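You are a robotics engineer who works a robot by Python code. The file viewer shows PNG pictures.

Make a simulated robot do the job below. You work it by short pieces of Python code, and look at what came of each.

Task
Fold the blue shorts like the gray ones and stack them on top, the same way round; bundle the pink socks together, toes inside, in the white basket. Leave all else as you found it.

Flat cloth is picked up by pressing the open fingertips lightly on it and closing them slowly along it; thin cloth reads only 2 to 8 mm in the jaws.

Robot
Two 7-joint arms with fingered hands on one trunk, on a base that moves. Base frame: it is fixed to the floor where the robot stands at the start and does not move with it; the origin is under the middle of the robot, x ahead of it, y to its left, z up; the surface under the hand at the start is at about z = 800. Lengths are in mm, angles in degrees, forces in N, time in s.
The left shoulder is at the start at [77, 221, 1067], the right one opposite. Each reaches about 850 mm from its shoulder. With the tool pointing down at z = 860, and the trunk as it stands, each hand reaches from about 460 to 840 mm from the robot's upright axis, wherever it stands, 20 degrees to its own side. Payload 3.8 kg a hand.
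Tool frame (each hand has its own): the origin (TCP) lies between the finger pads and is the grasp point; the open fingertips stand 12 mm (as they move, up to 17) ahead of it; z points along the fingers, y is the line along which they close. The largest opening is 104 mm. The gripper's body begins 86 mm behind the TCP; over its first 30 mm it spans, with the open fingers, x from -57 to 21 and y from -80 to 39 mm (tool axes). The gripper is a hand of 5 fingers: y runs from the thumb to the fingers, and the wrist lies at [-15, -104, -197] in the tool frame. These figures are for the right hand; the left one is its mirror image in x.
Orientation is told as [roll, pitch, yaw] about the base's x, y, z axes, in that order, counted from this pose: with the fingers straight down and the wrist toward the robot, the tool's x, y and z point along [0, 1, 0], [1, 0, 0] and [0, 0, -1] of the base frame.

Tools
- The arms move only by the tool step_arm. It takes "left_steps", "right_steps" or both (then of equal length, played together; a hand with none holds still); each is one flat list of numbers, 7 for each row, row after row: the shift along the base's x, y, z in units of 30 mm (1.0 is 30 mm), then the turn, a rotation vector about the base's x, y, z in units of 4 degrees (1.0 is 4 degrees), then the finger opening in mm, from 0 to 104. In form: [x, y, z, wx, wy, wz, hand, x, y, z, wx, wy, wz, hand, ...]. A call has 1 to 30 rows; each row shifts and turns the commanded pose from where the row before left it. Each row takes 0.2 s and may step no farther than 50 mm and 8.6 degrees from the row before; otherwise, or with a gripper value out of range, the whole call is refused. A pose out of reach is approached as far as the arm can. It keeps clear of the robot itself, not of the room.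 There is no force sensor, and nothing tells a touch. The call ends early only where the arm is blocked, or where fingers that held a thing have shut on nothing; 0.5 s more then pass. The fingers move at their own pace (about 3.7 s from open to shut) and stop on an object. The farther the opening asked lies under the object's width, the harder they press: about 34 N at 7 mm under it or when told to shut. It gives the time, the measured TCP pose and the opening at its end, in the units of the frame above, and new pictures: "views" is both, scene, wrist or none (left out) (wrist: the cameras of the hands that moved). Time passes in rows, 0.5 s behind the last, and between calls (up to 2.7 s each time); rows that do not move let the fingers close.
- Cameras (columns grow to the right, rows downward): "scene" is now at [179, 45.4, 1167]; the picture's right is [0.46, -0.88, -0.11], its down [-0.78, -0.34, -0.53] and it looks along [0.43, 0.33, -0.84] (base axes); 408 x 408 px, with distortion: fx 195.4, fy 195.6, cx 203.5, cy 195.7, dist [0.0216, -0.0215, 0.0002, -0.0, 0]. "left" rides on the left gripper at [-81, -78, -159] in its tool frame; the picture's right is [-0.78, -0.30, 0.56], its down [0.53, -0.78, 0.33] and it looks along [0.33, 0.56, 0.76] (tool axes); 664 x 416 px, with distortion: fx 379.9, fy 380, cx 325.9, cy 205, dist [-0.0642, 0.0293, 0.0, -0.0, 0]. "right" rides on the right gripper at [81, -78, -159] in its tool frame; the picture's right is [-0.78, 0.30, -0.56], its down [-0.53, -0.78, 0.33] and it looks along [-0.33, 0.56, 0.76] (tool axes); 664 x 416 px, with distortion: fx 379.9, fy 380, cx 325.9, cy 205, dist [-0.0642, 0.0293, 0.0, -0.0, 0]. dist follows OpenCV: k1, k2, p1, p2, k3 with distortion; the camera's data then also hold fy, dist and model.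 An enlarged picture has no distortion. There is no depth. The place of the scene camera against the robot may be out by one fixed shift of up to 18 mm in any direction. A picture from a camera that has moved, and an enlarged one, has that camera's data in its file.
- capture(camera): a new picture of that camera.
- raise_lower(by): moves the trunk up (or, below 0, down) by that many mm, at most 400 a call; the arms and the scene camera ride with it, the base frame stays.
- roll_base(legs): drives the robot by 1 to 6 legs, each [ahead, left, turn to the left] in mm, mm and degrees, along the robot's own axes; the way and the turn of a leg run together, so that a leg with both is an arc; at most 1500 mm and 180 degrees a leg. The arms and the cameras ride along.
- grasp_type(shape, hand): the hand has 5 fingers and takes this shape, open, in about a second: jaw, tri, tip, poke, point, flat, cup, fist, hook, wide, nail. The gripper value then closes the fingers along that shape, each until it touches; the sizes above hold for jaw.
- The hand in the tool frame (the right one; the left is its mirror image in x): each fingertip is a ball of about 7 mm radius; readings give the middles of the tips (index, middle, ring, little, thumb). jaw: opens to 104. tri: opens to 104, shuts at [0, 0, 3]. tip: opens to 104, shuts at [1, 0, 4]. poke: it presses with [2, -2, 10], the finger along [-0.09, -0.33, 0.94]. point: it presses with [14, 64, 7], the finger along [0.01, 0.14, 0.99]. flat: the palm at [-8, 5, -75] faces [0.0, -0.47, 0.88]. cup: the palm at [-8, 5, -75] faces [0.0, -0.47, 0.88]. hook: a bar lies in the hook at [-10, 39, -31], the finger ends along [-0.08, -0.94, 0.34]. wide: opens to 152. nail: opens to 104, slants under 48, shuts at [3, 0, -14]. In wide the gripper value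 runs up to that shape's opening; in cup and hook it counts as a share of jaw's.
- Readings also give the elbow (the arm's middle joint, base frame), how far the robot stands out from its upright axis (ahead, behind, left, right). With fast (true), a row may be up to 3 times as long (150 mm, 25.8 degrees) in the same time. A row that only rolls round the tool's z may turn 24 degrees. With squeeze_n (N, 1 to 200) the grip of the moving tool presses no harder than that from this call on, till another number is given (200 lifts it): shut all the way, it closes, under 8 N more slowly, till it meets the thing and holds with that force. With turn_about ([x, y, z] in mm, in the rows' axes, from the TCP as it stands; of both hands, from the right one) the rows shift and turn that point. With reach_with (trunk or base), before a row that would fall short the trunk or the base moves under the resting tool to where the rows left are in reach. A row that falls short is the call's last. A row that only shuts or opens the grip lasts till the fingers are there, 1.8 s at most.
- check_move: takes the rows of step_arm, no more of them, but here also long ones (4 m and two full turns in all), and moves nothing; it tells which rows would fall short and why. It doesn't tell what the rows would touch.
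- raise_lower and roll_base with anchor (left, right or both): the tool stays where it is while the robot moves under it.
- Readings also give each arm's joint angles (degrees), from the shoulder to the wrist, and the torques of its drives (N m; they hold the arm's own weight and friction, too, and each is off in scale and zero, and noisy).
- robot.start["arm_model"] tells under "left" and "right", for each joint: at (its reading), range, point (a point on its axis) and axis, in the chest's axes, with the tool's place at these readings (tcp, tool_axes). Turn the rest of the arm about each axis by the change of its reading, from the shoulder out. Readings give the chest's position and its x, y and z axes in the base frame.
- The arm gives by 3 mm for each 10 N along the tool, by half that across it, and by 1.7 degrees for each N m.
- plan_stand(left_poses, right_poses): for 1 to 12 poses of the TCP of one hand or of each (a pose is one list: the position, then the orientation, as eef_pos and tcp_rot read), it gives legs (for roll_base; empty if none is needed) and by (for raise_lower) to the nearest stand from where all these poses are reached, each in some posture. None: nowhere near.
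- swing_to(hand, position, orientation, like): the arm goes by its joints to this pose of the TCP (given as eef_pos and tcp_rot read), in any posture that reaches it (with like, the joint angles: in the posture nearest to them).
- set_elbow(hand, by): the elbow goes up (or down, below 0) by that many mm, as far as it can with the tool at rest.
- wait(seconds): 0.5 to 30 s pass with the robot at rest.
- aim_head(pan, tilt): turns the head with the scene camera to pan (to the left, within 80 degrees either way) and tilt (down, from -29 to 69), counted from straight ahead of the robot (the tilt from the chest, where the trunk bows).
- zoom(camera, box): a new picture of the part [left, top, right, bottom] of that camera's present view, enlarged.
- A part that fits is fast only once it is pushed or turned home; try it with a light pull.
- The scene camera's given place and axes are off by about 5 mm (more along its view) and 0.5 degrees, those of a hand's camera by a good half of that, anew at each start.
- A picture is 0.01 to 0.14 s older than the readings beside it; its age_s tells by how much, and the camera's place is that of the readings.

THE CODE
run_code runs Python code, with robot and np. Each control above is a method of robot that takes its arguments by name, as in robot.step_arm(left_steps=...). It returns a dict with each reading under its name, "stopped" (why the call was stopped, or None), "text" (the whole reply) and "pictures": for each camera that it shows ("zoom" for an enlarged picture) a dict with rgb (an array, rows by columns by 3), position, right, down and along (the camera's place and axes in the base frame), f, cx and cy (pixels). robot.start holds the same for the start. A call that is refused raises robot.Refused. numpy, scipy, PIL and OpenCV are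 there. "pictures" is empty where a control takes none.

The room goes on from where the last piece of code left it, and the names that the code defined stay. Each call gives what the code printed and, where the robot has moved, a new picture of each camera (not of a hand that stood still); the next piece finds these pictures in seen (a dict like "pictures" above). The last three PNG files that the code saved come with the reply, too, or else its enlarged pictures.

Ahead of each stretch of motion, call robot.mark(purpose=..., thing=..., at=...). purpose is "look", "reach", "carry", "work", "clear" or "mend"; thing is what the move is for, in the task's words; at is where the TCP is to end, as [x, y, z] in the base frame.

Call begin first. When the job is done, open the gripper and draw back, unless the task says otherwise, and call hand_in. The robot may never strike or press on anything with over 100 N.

Request:
begin()

```text
The code runs in /workdir/runs/start0.
time_s: 0.0
left_eef_pos: [336.8, 479.7, 983.3]
left_tcp_rot: [0.3, 0.1, -0.3]
left_finger_gap: 103.6
left_shape: jaw
left_fingertips: [[-6.2, 57.8, 2.8], [10.4, 59.2, 4.3], [28.0, 60.1, 0.6], [43.2, 56.9, -19.0], [-1.1, -58.6, 1.9]]
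left_joint angles: [-26.1, 55.9, 81.4, 126.4, 85.4, -96.4, 2.2]
left_joint torques: [1.71, 9.31, 6.06, 0.7, -0.05, 0.77, 0.0]
left_elbow: [-8.1, 479.0, 957.1]
right_eef_pos: [586.7, -6.8, 911.1]
right_tcp_rot: [-0.2, 0.1, 0.4]
right_finger_gap: 103.6
right_shape: jaw
right_fingertips: [[5.7, 57.7, 2.8], [-10.5, 58.9, 3.7], [-28.2, 59.3, -0.1], [-42.8, 56.7, -19.2], [0.6, -59.2, 2.0]]
right_joint angles: [83.9, 19.9, -60.6, 97.7, 38.7, -97.2, 59.4]
right_joint torques: [16.27, -0.29, 8.41, 1.73, -0.65, 0.27, 0.09]
right_elbow: [348.9, -296.0, 985.0]
trunk travel left (down, up): [-154.0, 302.0]
robot x, y, heading: [2.2, 2.2, -0.2]
stands out: [660.0, 320.0, 540.0, 370.0]
chest position: [38.7, 0.2, 1076.4]
chest axes: [[0.9717, -0.0001, -0.2364], [0.0001, 1.0, -0.0001], [0.2364, 0.0001, 0.9717]]
head pan, tilt: [28.1, 45.4]
at 0 s; pictures: scene, right, left
```

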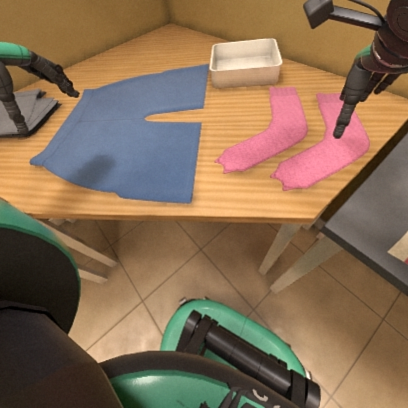

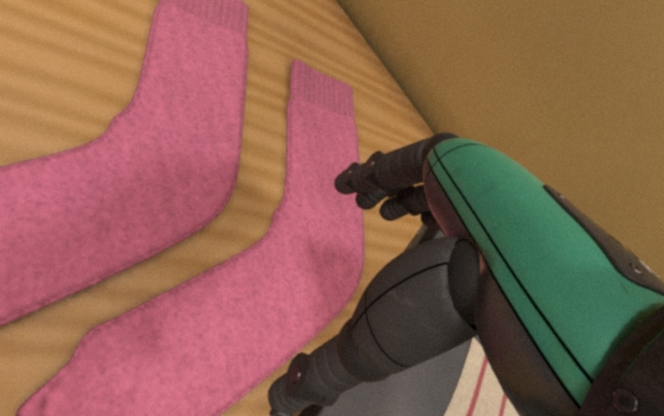

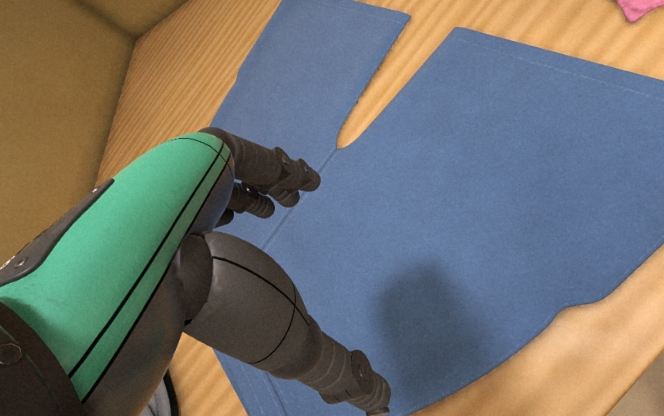

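```python
import numpy as np, cv2
from PIL import Image
print(robot.start.keys())
for k,v in robot.start['pictures'].items():
    print(k,{a:(b if a!='rgb' else b.shape) for a,b in v.items()})
print(robot.start['arm_model'])
print(robot.start['text'])
z=robot.zoom(camera='scene',box=[0,50,100,150])
print({a:(b if a!='rgb' else b.shape) for a,b in z['pictures']['zoom'].items()})
z2=robot.zoom(camera='scene',box=[0,20,220,240])
z3=robot.zoom(camera='scene',box=[190,20,408,238])
```

```text
dict_keys(['stopped', 'text', 'time_s', 'left_eef_pos', 'left_tcp_rot', 'left_finger_gap', 'left_shape', 'left_fingertips', 'left_joint angles', 'left_joint torques', 'left_elbow', 'right_eef_pos', 'right_tcp_rot', 'right_finger_gap', 'right_shape', 'right_fingertips', 'right_joint angles', 'right_joint torques', 'right_elbow', 'trunk travel left (down, up)', 'robot x, y, heading', 'stands out', 'chest position', 'chest axes', 'head pan, tilt', 'pictures', 'arm_model'])
scene {'position': array([ 179. ,   45.4, 1167. ]), 'right': array([ 0.4579, -0.882 , -0.1113]), 'down': array([-0.7761, -0.3355, -0.534 ]), 'along': array([ 0.4337,  0.3309, -0.8381]), 'f': 195.4, 'cx': 203.5, 'cy': 195.7, 'fy': 195.6, 'dist': array([ 0.0216, -0.0215,  0.0002, -0.    ,  0.    ]), 'model': 'radial', 'age_s': 0.019, 'rgb': (408, 408, 3)}
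right {'position': array([ 508.4,   74. , 1070.7]), 'right': array([ 0.3026, -0.7717,  0.5595]), 'down': array([-0.7747, -0.541 , -0.3273]), 'along': array([ 0.5553, -0.3344, -0.7614]), 'f': 379.9, 'cx': 325.9, 'cy': 205.0, 'fy': 380.0, 'dist': array([-0.0642,  0.0293,  0.    , -0.    ,  0.    ]), 'model': 'radial', 'age_s': 0.039, 'rgb': (416, 664, 3)}
left {'position': array([ 258.5,  399.4, 1142. ]), 'right': array([-0.3025, -0.7721, -0.5588]), 'down': array([-0.7745,  0.5409, -0.3281]), 'along': array([ 0.5555,  0.3336, -0.7617]), 'f': 379.9, 'cx': 325.9, 'cy': 205.0, 'fy': 380.0, 'dist': array([-0.0642,  0.0293,  0.    , -0.    ,  0.    ]), 'model': 'radial', 'age_s': 0.049, 'rgb': (416, 664, 3)}
{'left': {'at': [-26.08, 55.87, 81.38, 126.38, 85.43, -96.4, 2.16], 'range': [[-66.0, 170.0], [-23.0, 147.0], [-147.0, 147.0], [2.0, 144.0], [-164.0, 164.0], [-115.0, 115.0], [-172.0, 172.0]], 'point': [[39.7, 152.0, 0.2], [39.7, 221.0, 0.2], [18.1, 293.5, -43.9], [-17.7, 479.1, -127.1], [42.2, 503.9, -39.4], [163.6, 494.0, 147.4], [206.1, 494.0, 112.5]], 'axis': [[0.0, -1.0, -0.0001], [0.8983, 0.0001, -0.4394], [0.2466, -0.8278, 0.5039], [0.8336, -0.084, -0.5459], [-0.5442, 0.0445, -0.8378], [-0.028, -0.999, -0.0349], [-0.7726, -0.0005, 0.6349]], 'slides': [False, False, False, False, False, False, False], 'tcp': [311.4, 479.3, -19.9], 'tool_axes': [[0.0041, 1.0, 0.0058], [0.972, -0.0054, 0.235], [0.235, 0.0047, -0.972]]}, 'right': {'at': [83.95, 19.93, -60.64, 97.72, 38.65, -97.24, 59.4], 'range': [[-66.0, 170.0], [-23.0, 147.0], [-147.0, 147.0], [2.0, 144.0], [-164.0, 164.0], [-115.0, 115.0], [-172.0, 172.0]], 'point': [[39.7, -152.2, 0.2], [39.7, -221.2, 0.2], [121.6, -251.1, -8.5], [323.0, -296.5, -15.2], [374.7, -213.3, 32.6], [423.3, -22.0, 136.4], [465.8, -21.9, 101.5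]], 'axis': [[0.0, -1.0, -0.0001], [-0.1052, 0.0001, -0.9945], [0.9349, -0.3409, -0.0989], [-0.0746, -0.4611, 0.8842], [0.2183, 0.8576, 0.4656], [0.5495, -0.5023, 0.6676], [0.7725, 0.0012, -0.635]], 'slides': [False, False, False, False, False, False, False], 'tcp': [571.1, -7.0, -30.9], 'tool_axes': [[-0.0058, 1.0, -0.0053], [0.972, 0.0069, 0.2348], [0.2348, -0.0037, -0.972]]}}
time_s: 0.0
left_eef_pos: [336.8, 479.7, 983.3]
left_tcp_rot: [0.3, 0.1, -0.3]
left_finger_gap: 103.6
left_shape: jaw
left_fingertips: [[-6.2, 57.8, 2.8], [10.4, 59.2, 4.3], [28.0, 60.1, 0.6], [43.2, 56.9, -19.0], [-1.1, -58.6, 1.9]]
left_joint angles: [-26.1, 55.9, 81.4, 126.4, 85.4, -96.4, 2.2]
left_joint torques: [1.71, 9.31, 6.06, 0.7, -0.05, 0.77, 0.0]
left_elbow: [-8.1, 479.0, 957.1]
right_eef_pos: [586.7, -6.8, 911.1]
right_tcp_rot: [-0.2, 0.1, 0.4]
right_finger_gap: 103.6
right_shape: jaw
right_fingertips: [[5.7, 57.7, 2.8], [-10.5, 58.9, 3.7], [-28.2, 59.3, -0.1], [-42.8, 56.7, -19.2], [0.6, -59.2, 2.0]]
right_joint angles: [83.9, 19.9, -60.6, 97.7, 38.7, -97.2, 59.4]
right_joint torques: [16.27, -0.29, 8.41, 1.73, -0.65, 0.27, 0.09]
right_elbow: [348.9, -296.0, 985.0]
trunk travel left (down, up): [-154.0, 302.0]
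robot x, y, heading: [2.2, 2.2, -0.2]
stands out: [660.0, 320.0, 540.0, 370.0]
chest position: [38.7, 0.2, 1076.4]
chest axes: [[0.9717, -0.0001, -0.2364], [0.0001, 1.0, -0.0001], [0.2364, 0.0001, 0.9717]]
head pan, tilt: [28.1, 45.4]
{'position': array([ 179. ,   45.4, 1167. ]), 'right': array([ 0.4579, -0.882 , -0.1113]), 'down': array([-0.7761, -0.3355, -0.534 ]), 'along': array([ 0.4337,  0.3309, -0.8381]), 'f': 749.9, 'cx': 802.9, 'cy': 578.5, 'age_s': 0.019, 'rgb': (408, 408, 3)}
at 0 s; pictures: 002_zoom.png, 003_zoom.png, 004_zoom.png
```

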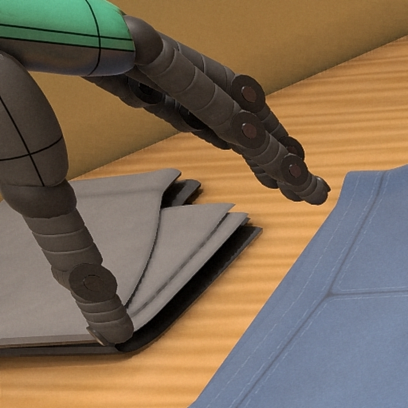

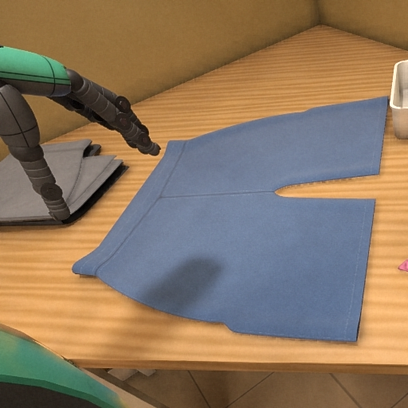

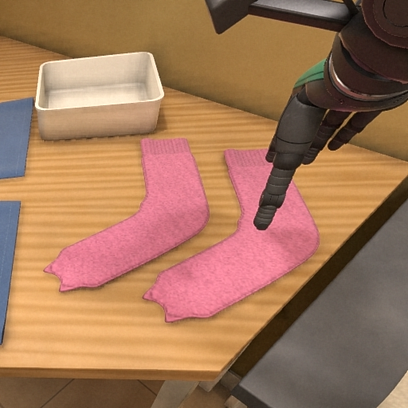

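```python
def cam_mat(c):
    return np.array([c['right'],c['down'],c['along']])
def ray(c,u,v):
    x=(u-c['cx'])/c['f']; y=(v-c['cy'])/c.get('fy',c['f'])
    if 'dist' in c and c['dist'] is not None:
        K=np.array([[c['f'],0,c['cx']],[0,c.get('fy',c['f']),c['cy']],[0,0,1.]])
        x,y=cv2.undistortPoints(np.array([[[u,v]]],float),K,np.array(c['dist'],float))[0,0]
    d=x*np.array(c['right'])+y*np.array(c['down'])+np.array(c['along'])
    return d/np.linalg.norm(d)
def p2w(c,u,v,z=800):
    d=ray(c,u,v); o=np.array(c['position']); return o+d*(z-o[2])/d[2]
def w2p(c,P):
    P=np.atleast_2d(np.array(P,float)); Q=(P-np.array(c['position']))@cam_mat(c).T
    zz=np.where(Q[:,2]>1e-3,Q[:,2],1e-3)
    x=Q[:,0]/zz; y=Q[:,1]/zz
    r2=x*x+y*y
    if 'dist' in c and c['dist'] is not None:
        k1,k2,p1,p2,k3=c['dist']
        s=1+k1*r2+k2*r2**2+k3*r2**3
        x,y=x*s+2*p1*x*y+p2*(r2+2*x*x), y*s+p1*(r2+2*y*y)+2*p2*x*y
    u=c['f']*x+c['cx']; v=c.get('fy',c['f'])*y+c['cy']
    bad=(Q[:,2]<=1e-3)|(r2>3.0)
    u[bad]=-1e4; v[bad]=-1e4
    return np.stack([u,v],1)
def tri(obs):
    A=np.zeros((3,3)); b=np.zeros(3)
    for c,u,v in obs:
        d=ray(c,u,v); M=np.eye(3)-np.outer(d,d); A+=M; b+=M@np.array(c['position'])
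    P=np.linalg.solve(A,b)
    res=[np.linalg.norm(np.cross(P-np.array(c['position']),ray(c,u,v))) for c,u,v in obs]
    return P,res
def topdown(c,xr,yr,z=800,s=1.0,grid=50,name=None):
    # image up = +x, left = +y
    H=int((xr[1]-xr[0])*s); W=int((yr[1]-yr[0])*s)
    X=xr[1]-(np.arange(H)+.5)/s; Y=yr[1]-(np.arange(W)+.5)/s
    XX,YY=np.meshgrid(X,Y,indexing='ij')
    uv=w2p(c,np.stack([XX.ravel(),YY.ravel(),np.full(XX.size,z)],1))
    im=cv2.remap(np.ascontiguousarray(c['rgb']),uv[:,0].reshape(H,W).astype('float32'),uv[:,1].reshape(H,W).astype('float32'),cv2.INTER_CUBIC)
    if grid:
        ov=im.copy()
        for x in range(int(np.ceil(xr[0]/grid))*grid,int(xr[1])+1,grid):
            r=int((xr[1]-x)*s); cv2.line(ov,(0,r),(W,r),(255,255,255),1); cv2.putText(im,str(x),(2,r-2),0,0.4,(255,255,0),1);cv2.putText(ov,str(x),(2,r-2),0,0.4,(255,255,0),1)
        for y in range(int(np.ceil(yr[0]/grid))*grid,int(yr[1])+1,grid):
            q=int((yr[1]-y)*s); cv2.line(ov,(q,0),(q,H),(255,255,255),1); cv2.putText(im,str(y),(q+2,12),0,0.4,(255,255,0),1);cv2.putText(ov,str(y),(q+2,12),0,0.4,(255,255,0),1)
        im=cv2.addWeighted(im,0.75,ov,0.25,0)
    if name: Image.fromarray(im).save(name)
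    return im
S0=robot.start['pictures']
robot.mark(purpose='look',thing='gray shorts',at=[336.8,479.7,983.3])
r=robot.aim_head(pan=62,tilt=32)
S1=r['pictures']['scene']
print({a:b for a,b in S1.items() if a!='rgb'})
topdown(S0['scene'],(0,1100),(-300,1100),s=0.8,grid=100,name='td0.png')
topdown(S1,(-100,1100),(-100,1300),s=0.8,grid=100,name='td1.png');
```

```text
{'position': array([ 151.4,   95.5, 1198.5]), 'right': array([ 0.8585, -0.4685, -0.2088]), 'down': array([-0.4413, -0.4674, -0.766 ]), 'along': array([ 0.2613,  0.7497, -0.608 ]), 'f': 195.4, 'cx': 203.5, 'cy': 195.7, 'fy': 195.6, 'dist': array([ 0.0216, -0.0215,  0.0002, -0.    ,  0.    ]), 'model': 'radial', 'age_s': 0.036}
at 1 s; pictures: scene, td0.png, td1.png
```

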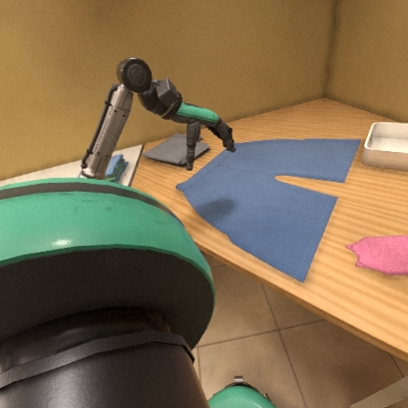

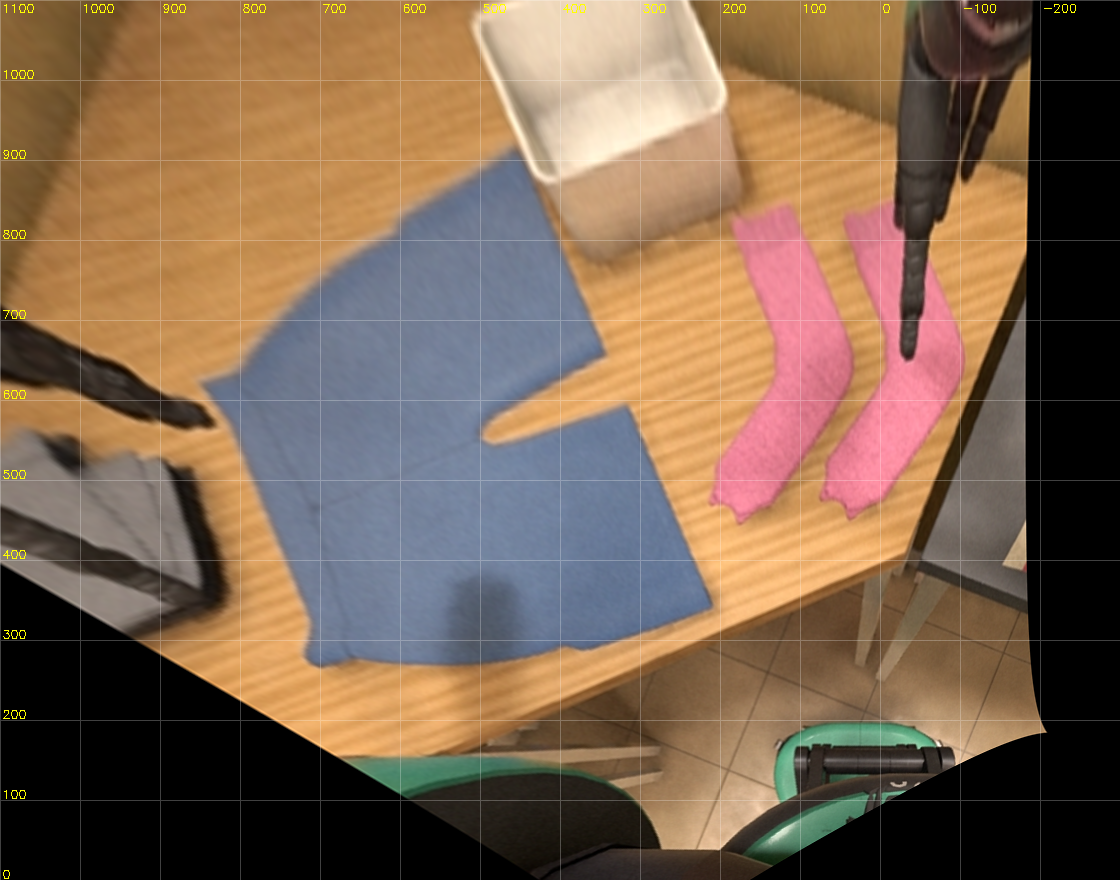

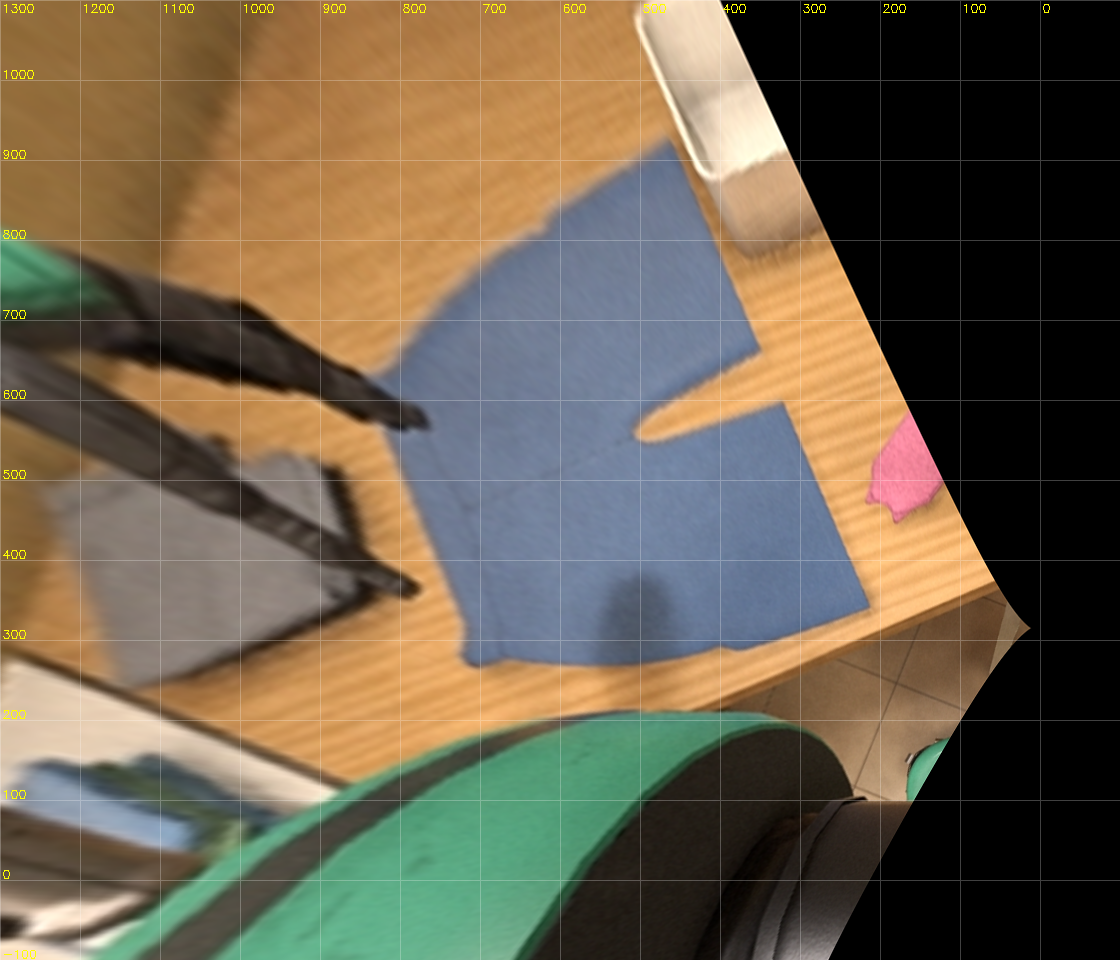

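```python
def zm(cam,box,name=None,scale=2):
    z=robot.zoom(camera=cam,box=box)['pictures']['zoom']
    if name:
        Image.fromarray(z['rgb']).resize((z['rgb'].shape[1]*scale,z['rgb'].shape[0]*scale),Image.LANCZOS).save(name)
    return z
Z1=zm('scene',[138,110,214,186],'a.png')
Z2=zm('scene',[0,100,160,260],'b.png')
Z3=zm('scene',[165,105,255,195],'c.png')
```

```text
at 1 s; pictures: a.png, b.png, c.png
```

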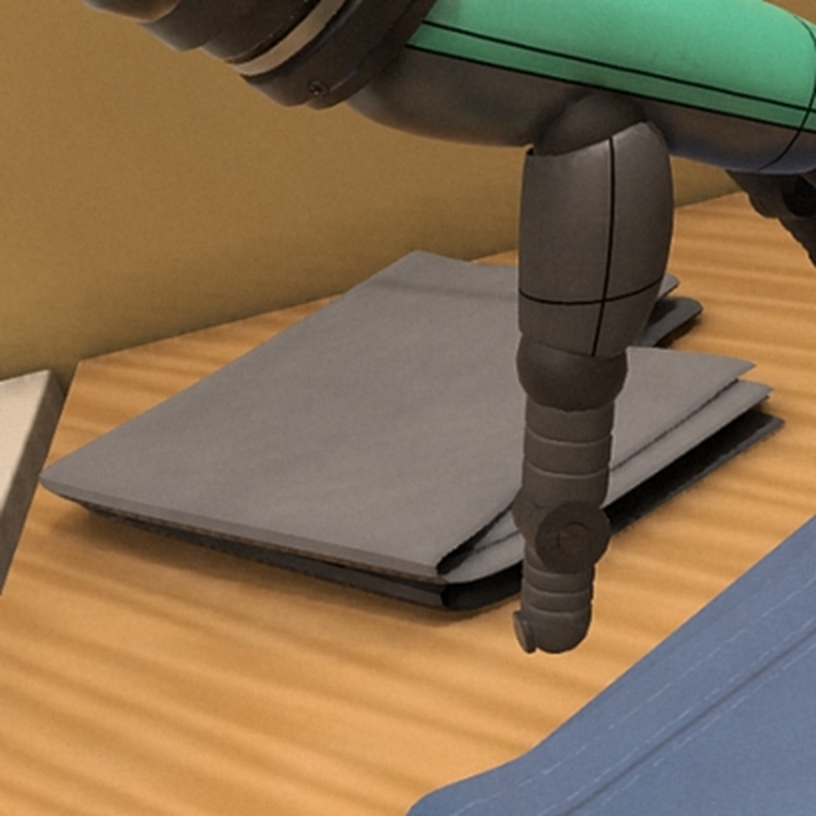

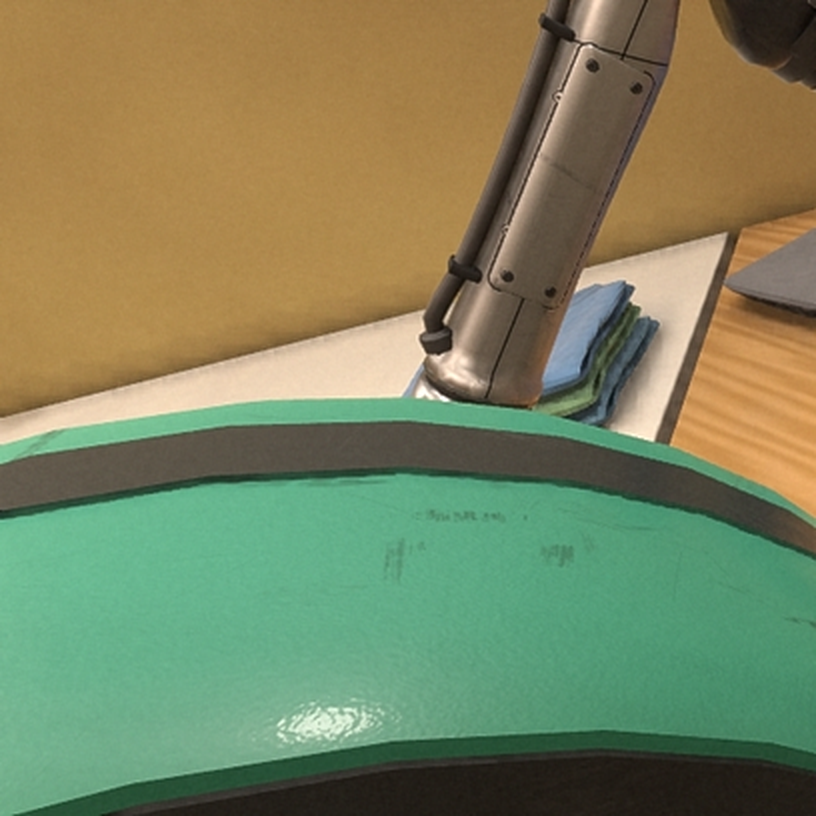

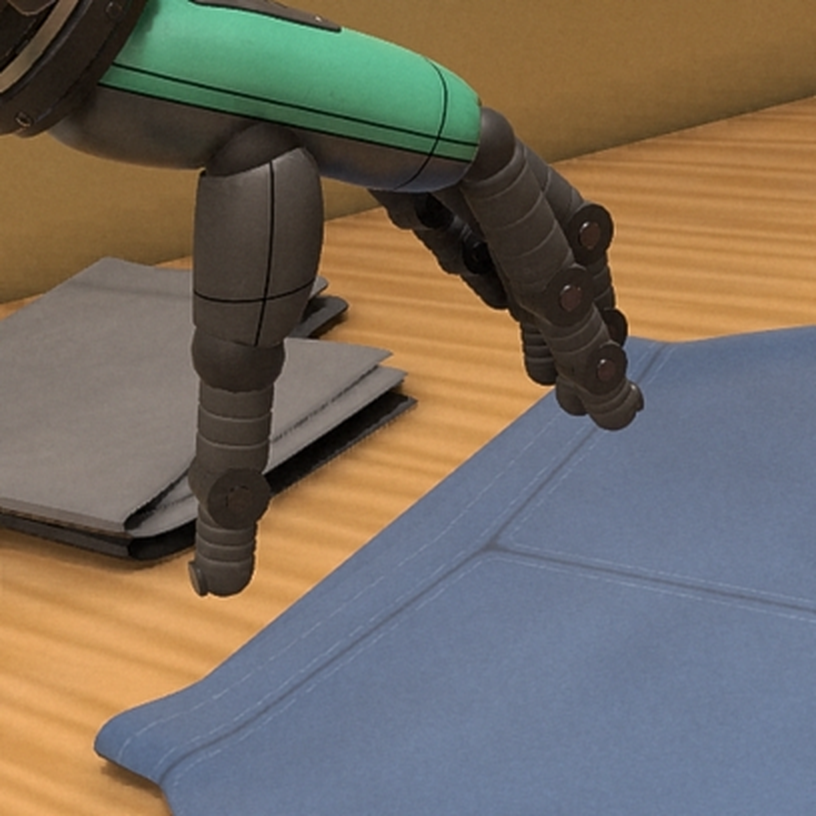

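```python
topdown(S0['left'],(200,1000),(100,900),s=1.2,grid=50,name='a.png')
topdown(S0['right'],(400,1000),(-200,300),s=1.8,grid=50,name='b.png')
topdown(Z1,(150,600),(780,1300),z=830,s=1.8,grid=50,name='c.png');
```

```text
at 1 s; pictures: a.png, b.png, c.png
```

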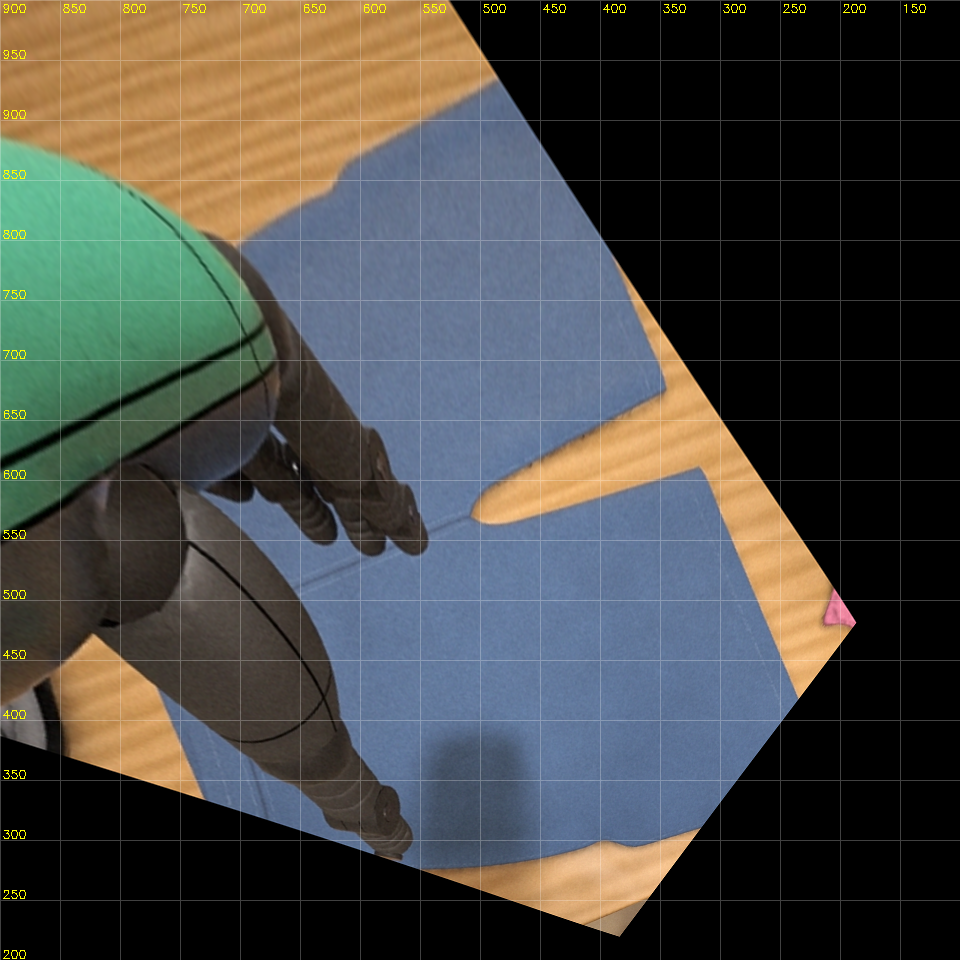

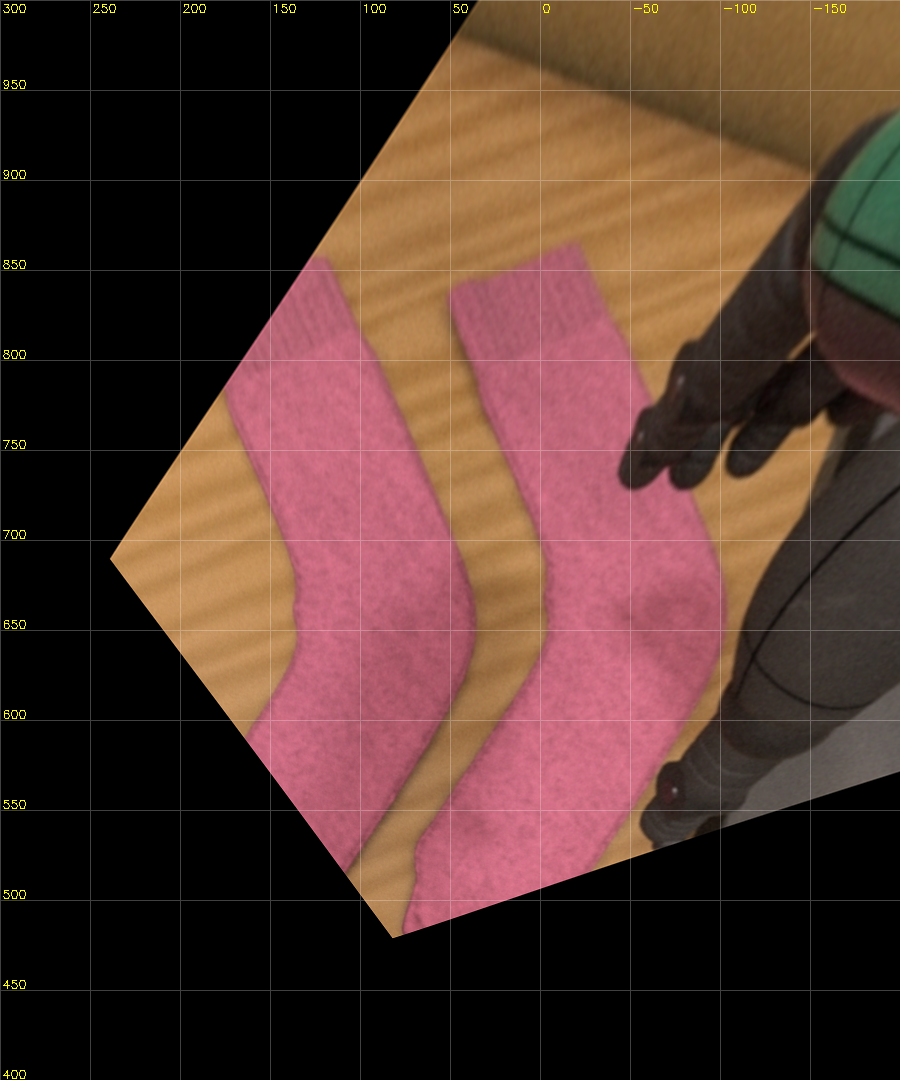

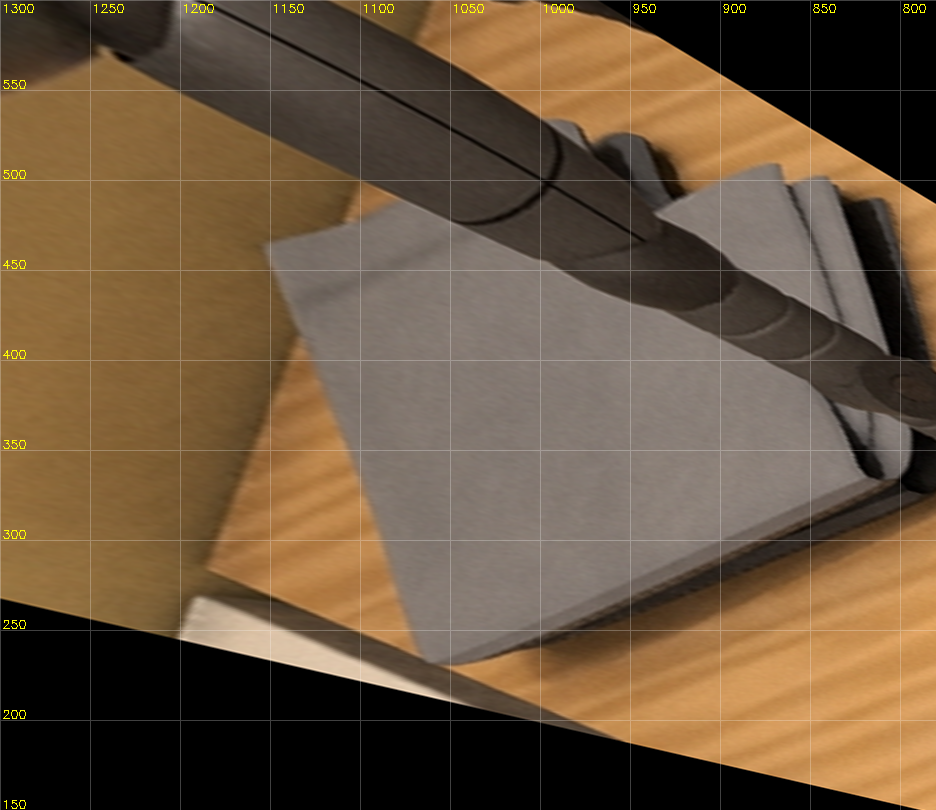

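```python
from scipy.spatial.transform import Rotation as Rot
from scipy.optimize import least_squares
AM=robot.start['arm_model']
R0=np.array([[0,1,0],[1,0,0],[0,0,-1.]]).T
def rpy2R(rpy): return Rot.from_euler('xyz',rpy,degrees=True).as_matrix()@R0
def R2rpy(R): return Rot.from_matrix(R@R0.T).as_euler('xyz',degrees=True)
def rod(a,t):
    K=np.array([[0,-a[2],a[1]],[a[2],0,-a[0]],[-a[1],a[0],0]]); return np.eye(3)+np.sin(t)*K+(1-np.cos(t))*K@K
def fk(h,q):
    m=AM[h]; R=np.eye(3); t=np.zeros(3); pts=[]
    for i in range(7):
        a=np.array(m['axis'][i]); a=a/np.linalg.norm(a); p=np.array(m['point'][i])
        pts.append(R@p+t)
        Ri=rod(a,np.radians(q[i]-m['at'][i])); ti=p-Ri@p
        t=R@ti+t; R=R@Ri
    return R@np.array(m['tcp'])+t, R@np.array(m['tool_axes']).T, np.array(pts)
def Rz(a): return rod(np.array([0,0,1.]),np.radians(a))
def ik(h,P,R,chest,q0=None,marg=3):
    cp,cR=chest
    Pc=cR.T@(np.array(P)-cp); Rc=cR.T@R
    rg=np.array(AM[h]['range']); lo=rg[:,0]+marg; hi=rg[:,1]-marg
    q0=np.clip(np.array(AM[h]['at'] if q0 is None else q0,float),lo+.1,hi-.1)
    def f(q):
        p,r,_=fk(h,q)
        return np.concatenate([p-Pc,200*Rot.from_matrix(r@Rc.T).as_rotvec(),0.01*(q-q0)])
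    s=least_squares(f,q0,bounds=(lo,hi),max_nfev=60)
    e=f(s.x); pts=fk(h,s.x)[2]@cR.T+cp
    return s.x,np.linalg.norm(e[:3]),np.degrees(np.linalg.norm(e[3:6])/200),pts
st=robot.start
CH0=(np.array(st['chest position']),np.array(st['chest axes']).T)
for h in('left','right'):
    p,r,pts=fk(h,st[h+'_joint angles']); print(CH0[1]@p+CH0[0],R2rpy(CH0[1]@r), (pts@CH0[1].T+CH0[0]).round())
# table frame
TH=22.5
def T2B(u,v,z=None):
    p=Rz(TH)@np.array([u,v,0.]); 
    return p[:2] if z is None else np.array([p[0],p[1],z])
def B2T(p):
    q=Rz(-TH)@np.array([p[0],p[1],0.]); return q[:2] if len(p)==2 else np.array([q[0],q[1],p[2]])
def chest_at(u,v,hd,ch=CH0):
    R=Rz(TH+hd); return (T2B(u,v,0)+R@ch[0],R@ch[1])
for name,p in dict(crotch=(570,508),farin=(675,346),nearin=(611,316),hemnear=(352,213),hemfar=(945,463),wfar=(640,855),wnear=(277,715),edge1=(250,350),edge2=(400,-20)).items(): print(name,B2T(p).round())
# reach along own line at table level
for yaw in (0,30,60,90):
  for lat in (-100,-221,-350):
    ok=[]
    q=None
    for x in range(900,100,-40):
        best=None
        for q0 in (q,AM['right']['at'],[30,30,-20,90,0,-70,0]):
            s=ik('right',[x,lat,810],rpy2R([0,0,yaw]),CH0,q0)
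            if best is None or s[1]+s[2]<best[1]+best[2]: best=s
            if best[1]<1 and best[2]<.5: break
        if best[1]<1 and best[2]<.5: ok.append(x); q=best[0]
    print(yaw,lat,ok)
```

```text
[336.69093977 479.45715326 983.53424519] [ 0.30341007  0.0832864  -0.28539279] [[  77.  152. 1067.]
 [  77.  221. 1067.]
 [  46.  294. 1029.]
 [  -8.  479.  957.]
 [  70.  504. 1028.]
 [ 233.  494. 1181.]
 [ 266.  494. 1137.]]
[586.16265237  -6.44942277 911.13274665] [-0.13315924  0.16166401  0.42882155] [[  77. -152. 1067.]
 [  77. -221. 1067.]
 [ 155. -251. 1039.]
 [ 349. -296.  985.]
 [ 410. -213. 1019.]
 [ 482.  -22. 1109.]
 [ 515.  -22. 1065.]]
crotch [721. 251.]
farin [756.  61.]
nearin [685.  58.]
hemnear [407.  62.]
hemfar [1050.   66.]
wfar [918. 545.]
wnear [530. 555.]
edge1 [365. 228.]
edge2 [ 362. -172.]
0 -100 [780, 740, 700, 660, 620, 580, 540, 500, 460, 420]
0 -221 [780, 740, 700, 660, 620, 580, 540, 500, 460]
0 -350 [780, 740, 700, 660, 620, 580, 540, 500, 460, 420]
30 -100 [740, 700, 660, 620, 580, 540, 500, 460, 420]
30 -221 [740, 700, 660, 620, 580, 540, 500, 460, 420]
30 -350 [740, 700, 660, 620, 580, 540, 500, 460, 420, 380, 340]
60 -100 [700, 660, 620, 580, 540, 500, 460, 420, 380]
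60 -221 [700, 660, 620, 580, 540, 500, 460, 420, 380]
60 -350 [660, 620, 580, 540, 500, 460, 420, 380, 340, 300, 260]
90 -100 [660, 620, 580, 540, 500, 460, 420, 380, 340]
90 -221 [660, 620, 580, 540, 500, 460, 420, 380, 340, 300]
90 -350 [620, 580, 540, 500, 460, 420, 380, 340, 300, 260, 220, 180]
at 1 s; pictures: none, as the robot has not moved
```

```python
def pose(u,v,z,yaw=0,pitch=0,roll=0):
    return list(T2B(u,v,z))+[roll,pitch,yaw+TH]
for L,Rr in (([pose(895,520,808)],[pose(1015,95,808)]),
            ([pose(895,520,808),pose(550,520,815)],[pose(1015,95,808),pose(430,95,815)])):
    try:
        r=robot.plan_stand(left_poses=L,right_poses=Rr); print(r['text'])
    except Exception as e: print(e)
```

```text
legs: [[150.0, 300.0, 0.0], [0.0, 0.0, 30.0]]
by: 0.0
legs: None
by: None
at 1 s; pictures: scene
```

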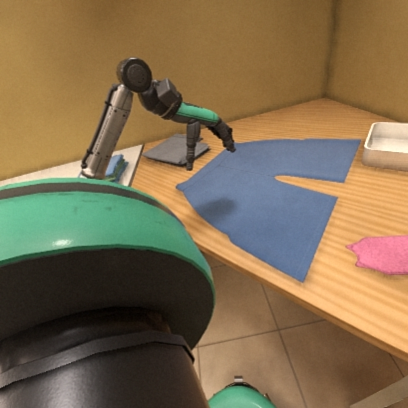

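```python
def show(r,keys=('stopped','time_s','left_eef_pos','left_tcp_rot','left_finger_gap','right_eef_pos','right_tcp_rot','right_finger_gap','robot x, y, heading','chest position')):
    global LAST
    LAST=r
    for k in keys:
        if k in r: print(k,':',r[k])
    for h in('left','right'): print(h,'T:',B2T(r[h+'_eef_pos']).round(1),'q',r[h+'_joint angles'],'elbow',B2T(r[h+'_elbow']).round())
    print('robot T',B2T(r['robot x, y, heading'][:2]).round(1),round(r['robot x, y, heading'][2]-TH,1))
def leg_to(u,v,hd,r=None):
    r=r or LAST
    x,y,h=r['robot x, y, heading']; d=T2B(u,v,0)-np.array([x,y,0]); th=hd+TH-h
    w=Rz(-h-th/2)@d/np.sinc(np.radians(th/2)/np.pi)
    return [float(w[0]),float(w[1]),float(th)]
LAST=robot.start
leg=leg_to(240,260,0); print(leg)
robot.mark(purpose='reach',thing='blue shorts',at=list(T2B(1020,100,810)))
r=robot.aim_head(pan=0,tilt=36)
r=robot.roll_base(legs=[leg]); show(r); print(r['text'][:300])
```

```text
[182.74688130036483, 302.3884735470909, 22.7]
stopped : None
time_s : 5.5
left_eef_pos : [236.1, 906.0, 984.8]
left_tcp_rot : [0.4, 0.0, 23.2]
left_finger_gap : 103.6
right_eef_pos : [659.5, 559.7, 912.3]
right_tcp_rot : [-0.1, 0.1, 23.9]
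right_finger_gap : 103.6
robot x, y, heading : [122.5, 335.1, 23.8]
chest position : [154.3, 347.2, 1076.5]
left T: [564.8 746.7 984.8] q [-26.1, 55.9, 81.4, 126.3, 85.5, -96.4, 2.1] elbow [221. 742. 957.]
right T: [823.5 264.7 912.3] q [84.0, 19.9, -60.6, 97.7, 38.7, -97.3, 59.4] elbow [592. -27. 986.]
robot T [241.4 262.7] 1.3
time_s: 5.5
left_eef_pos: [236.1, 906.0, 984.8]
left_tcp_rot: [0.4, 0.0, 23.2]
left_finger_gap: 103.6
left_shape: jaw
left_fingertips: [[-6.2, 57.8, 2.8], [10.4, 59.2, 4.3], [28.0, 60.1, 0.6], [43.2, 56.9, -19.0], [-1.1, -58.6, 1.9]]
left_joint angles: [-26.1, 55.9, 81.4, 126.3, 85.5, -96.4, 2.1]
le
at 6 s; pictures: scene, right, left
```

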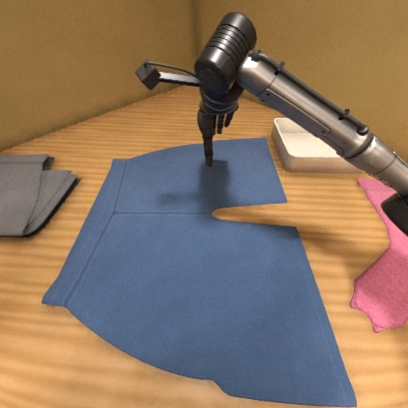

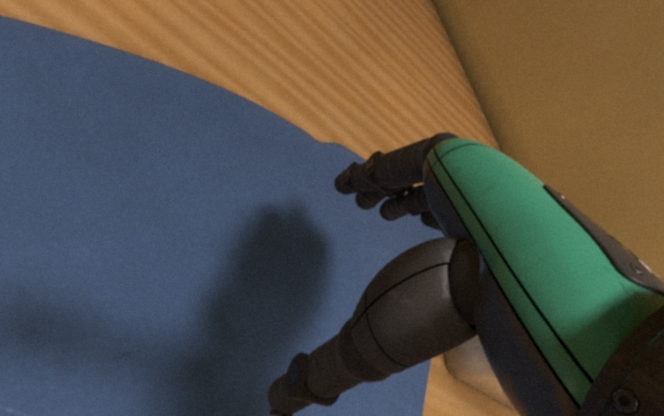

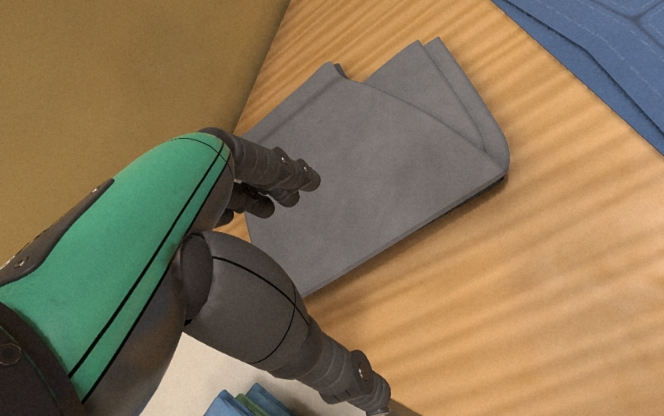

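```python
S2=dict(seen)
def Tcam(c,off=(0,0,0)):
    d=dict(c); R=Rz(-TH)
    for k in('position','right','down','along'): d[k]=R@np.array(c[k],float)
    d['position']=d['position']+np.array(off); return d
topdown(Tcam(S2['scene']),(350,1150),(-200,950),s=1.0,grid=50,name='a.png')
topdown(Tcam(S2['left']),(500,1000),(500,1050),z=825,s=1.8,grid=50,name='b.png')
ZL=zm('left',[230,10,530,310],'c.png')
print(Tcam(S2['scene'])['position'])
```

```text
[ 439.06342847  264.29603815 1178.7       ]
at 6 s; pictures: a.png, b.png, c.png
```

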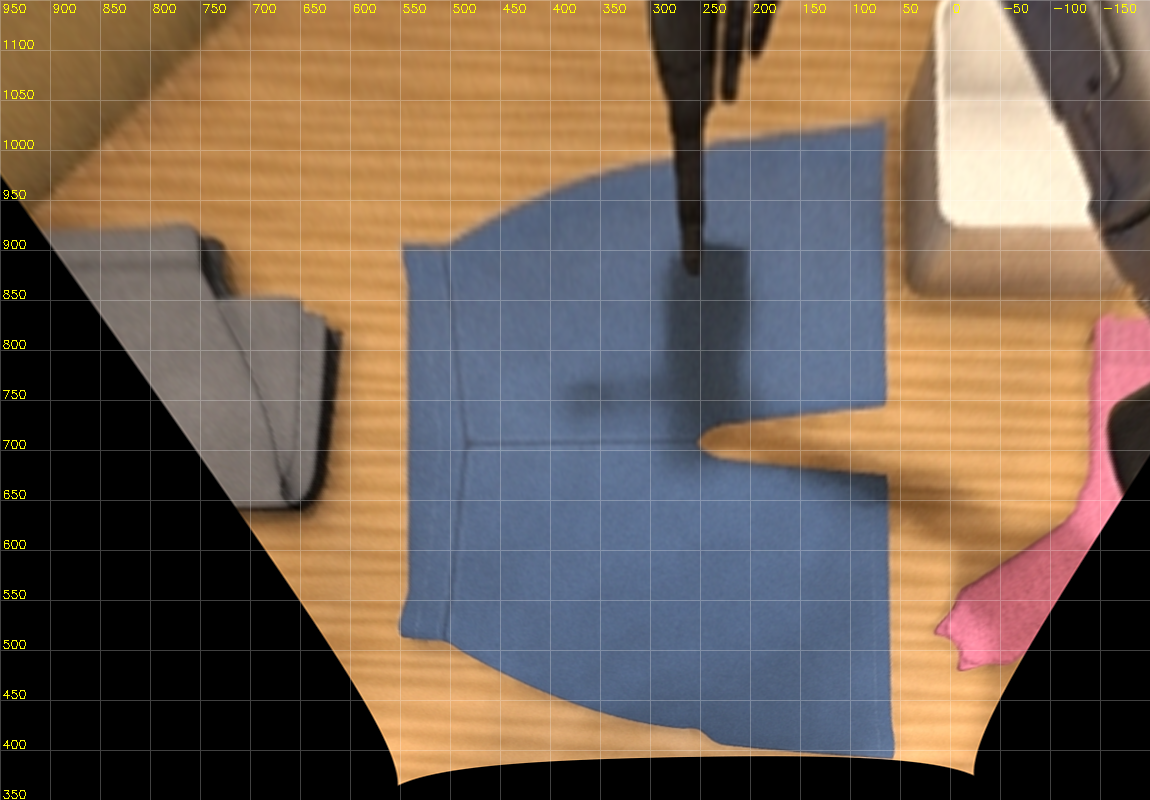

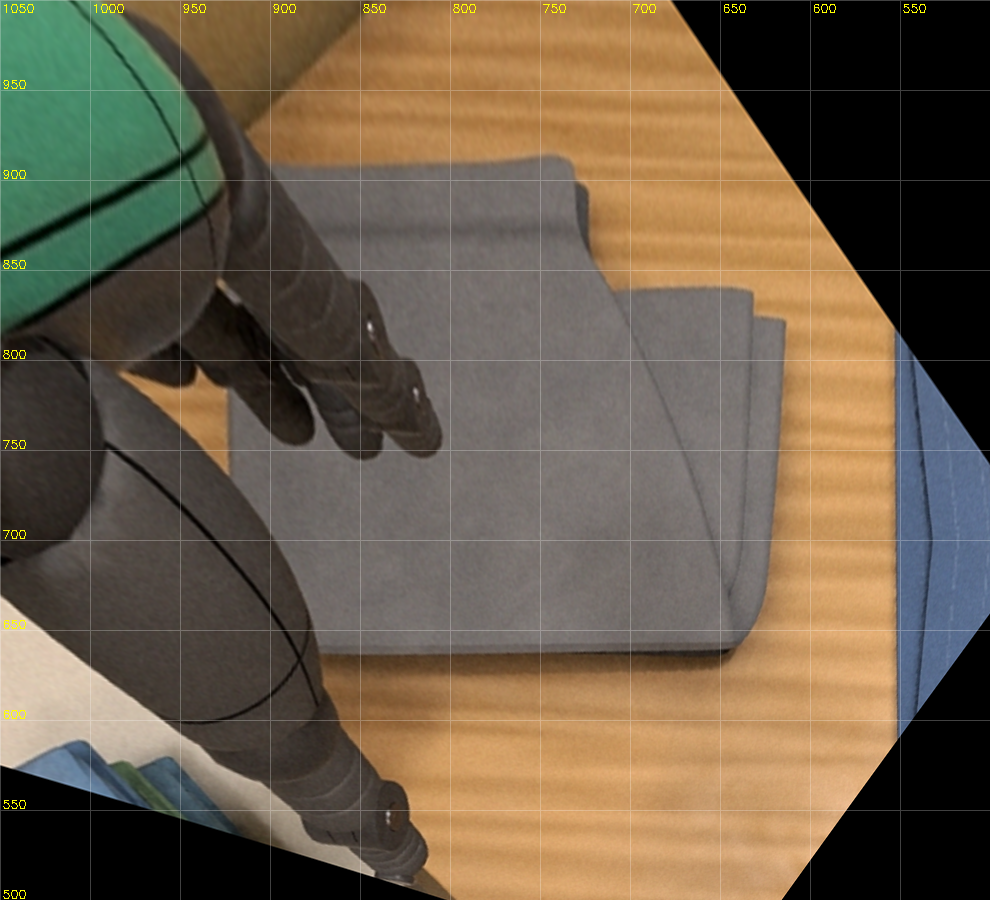

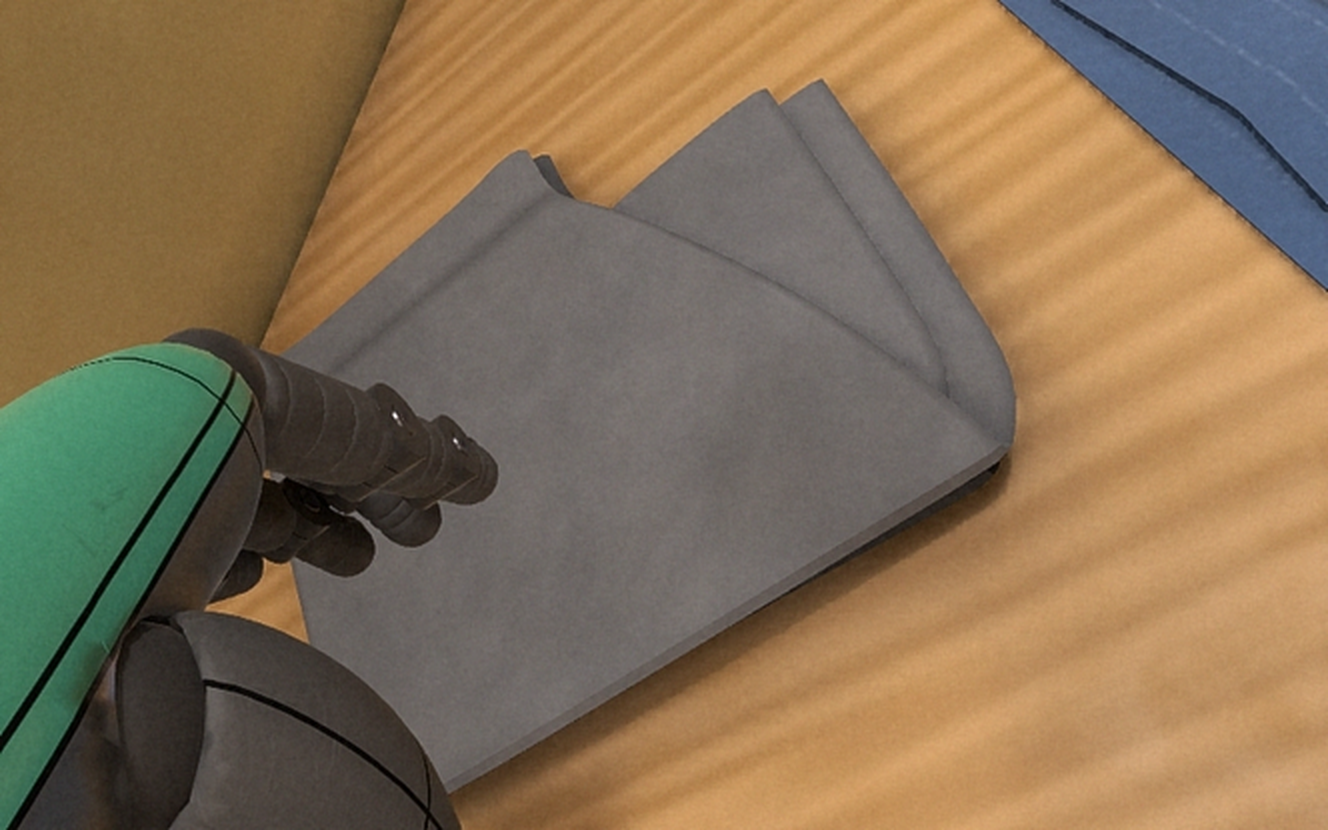

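```python
Za=zm('scene',[0,148,90,238],'a.png')
Zb=zm('scene',[30,250,100,320],'b.png')
Zc=zm('scene',[85,130,155,200],'c.png')
```

```text
at 6 s; pictures: a.png, b.png, c.png
```

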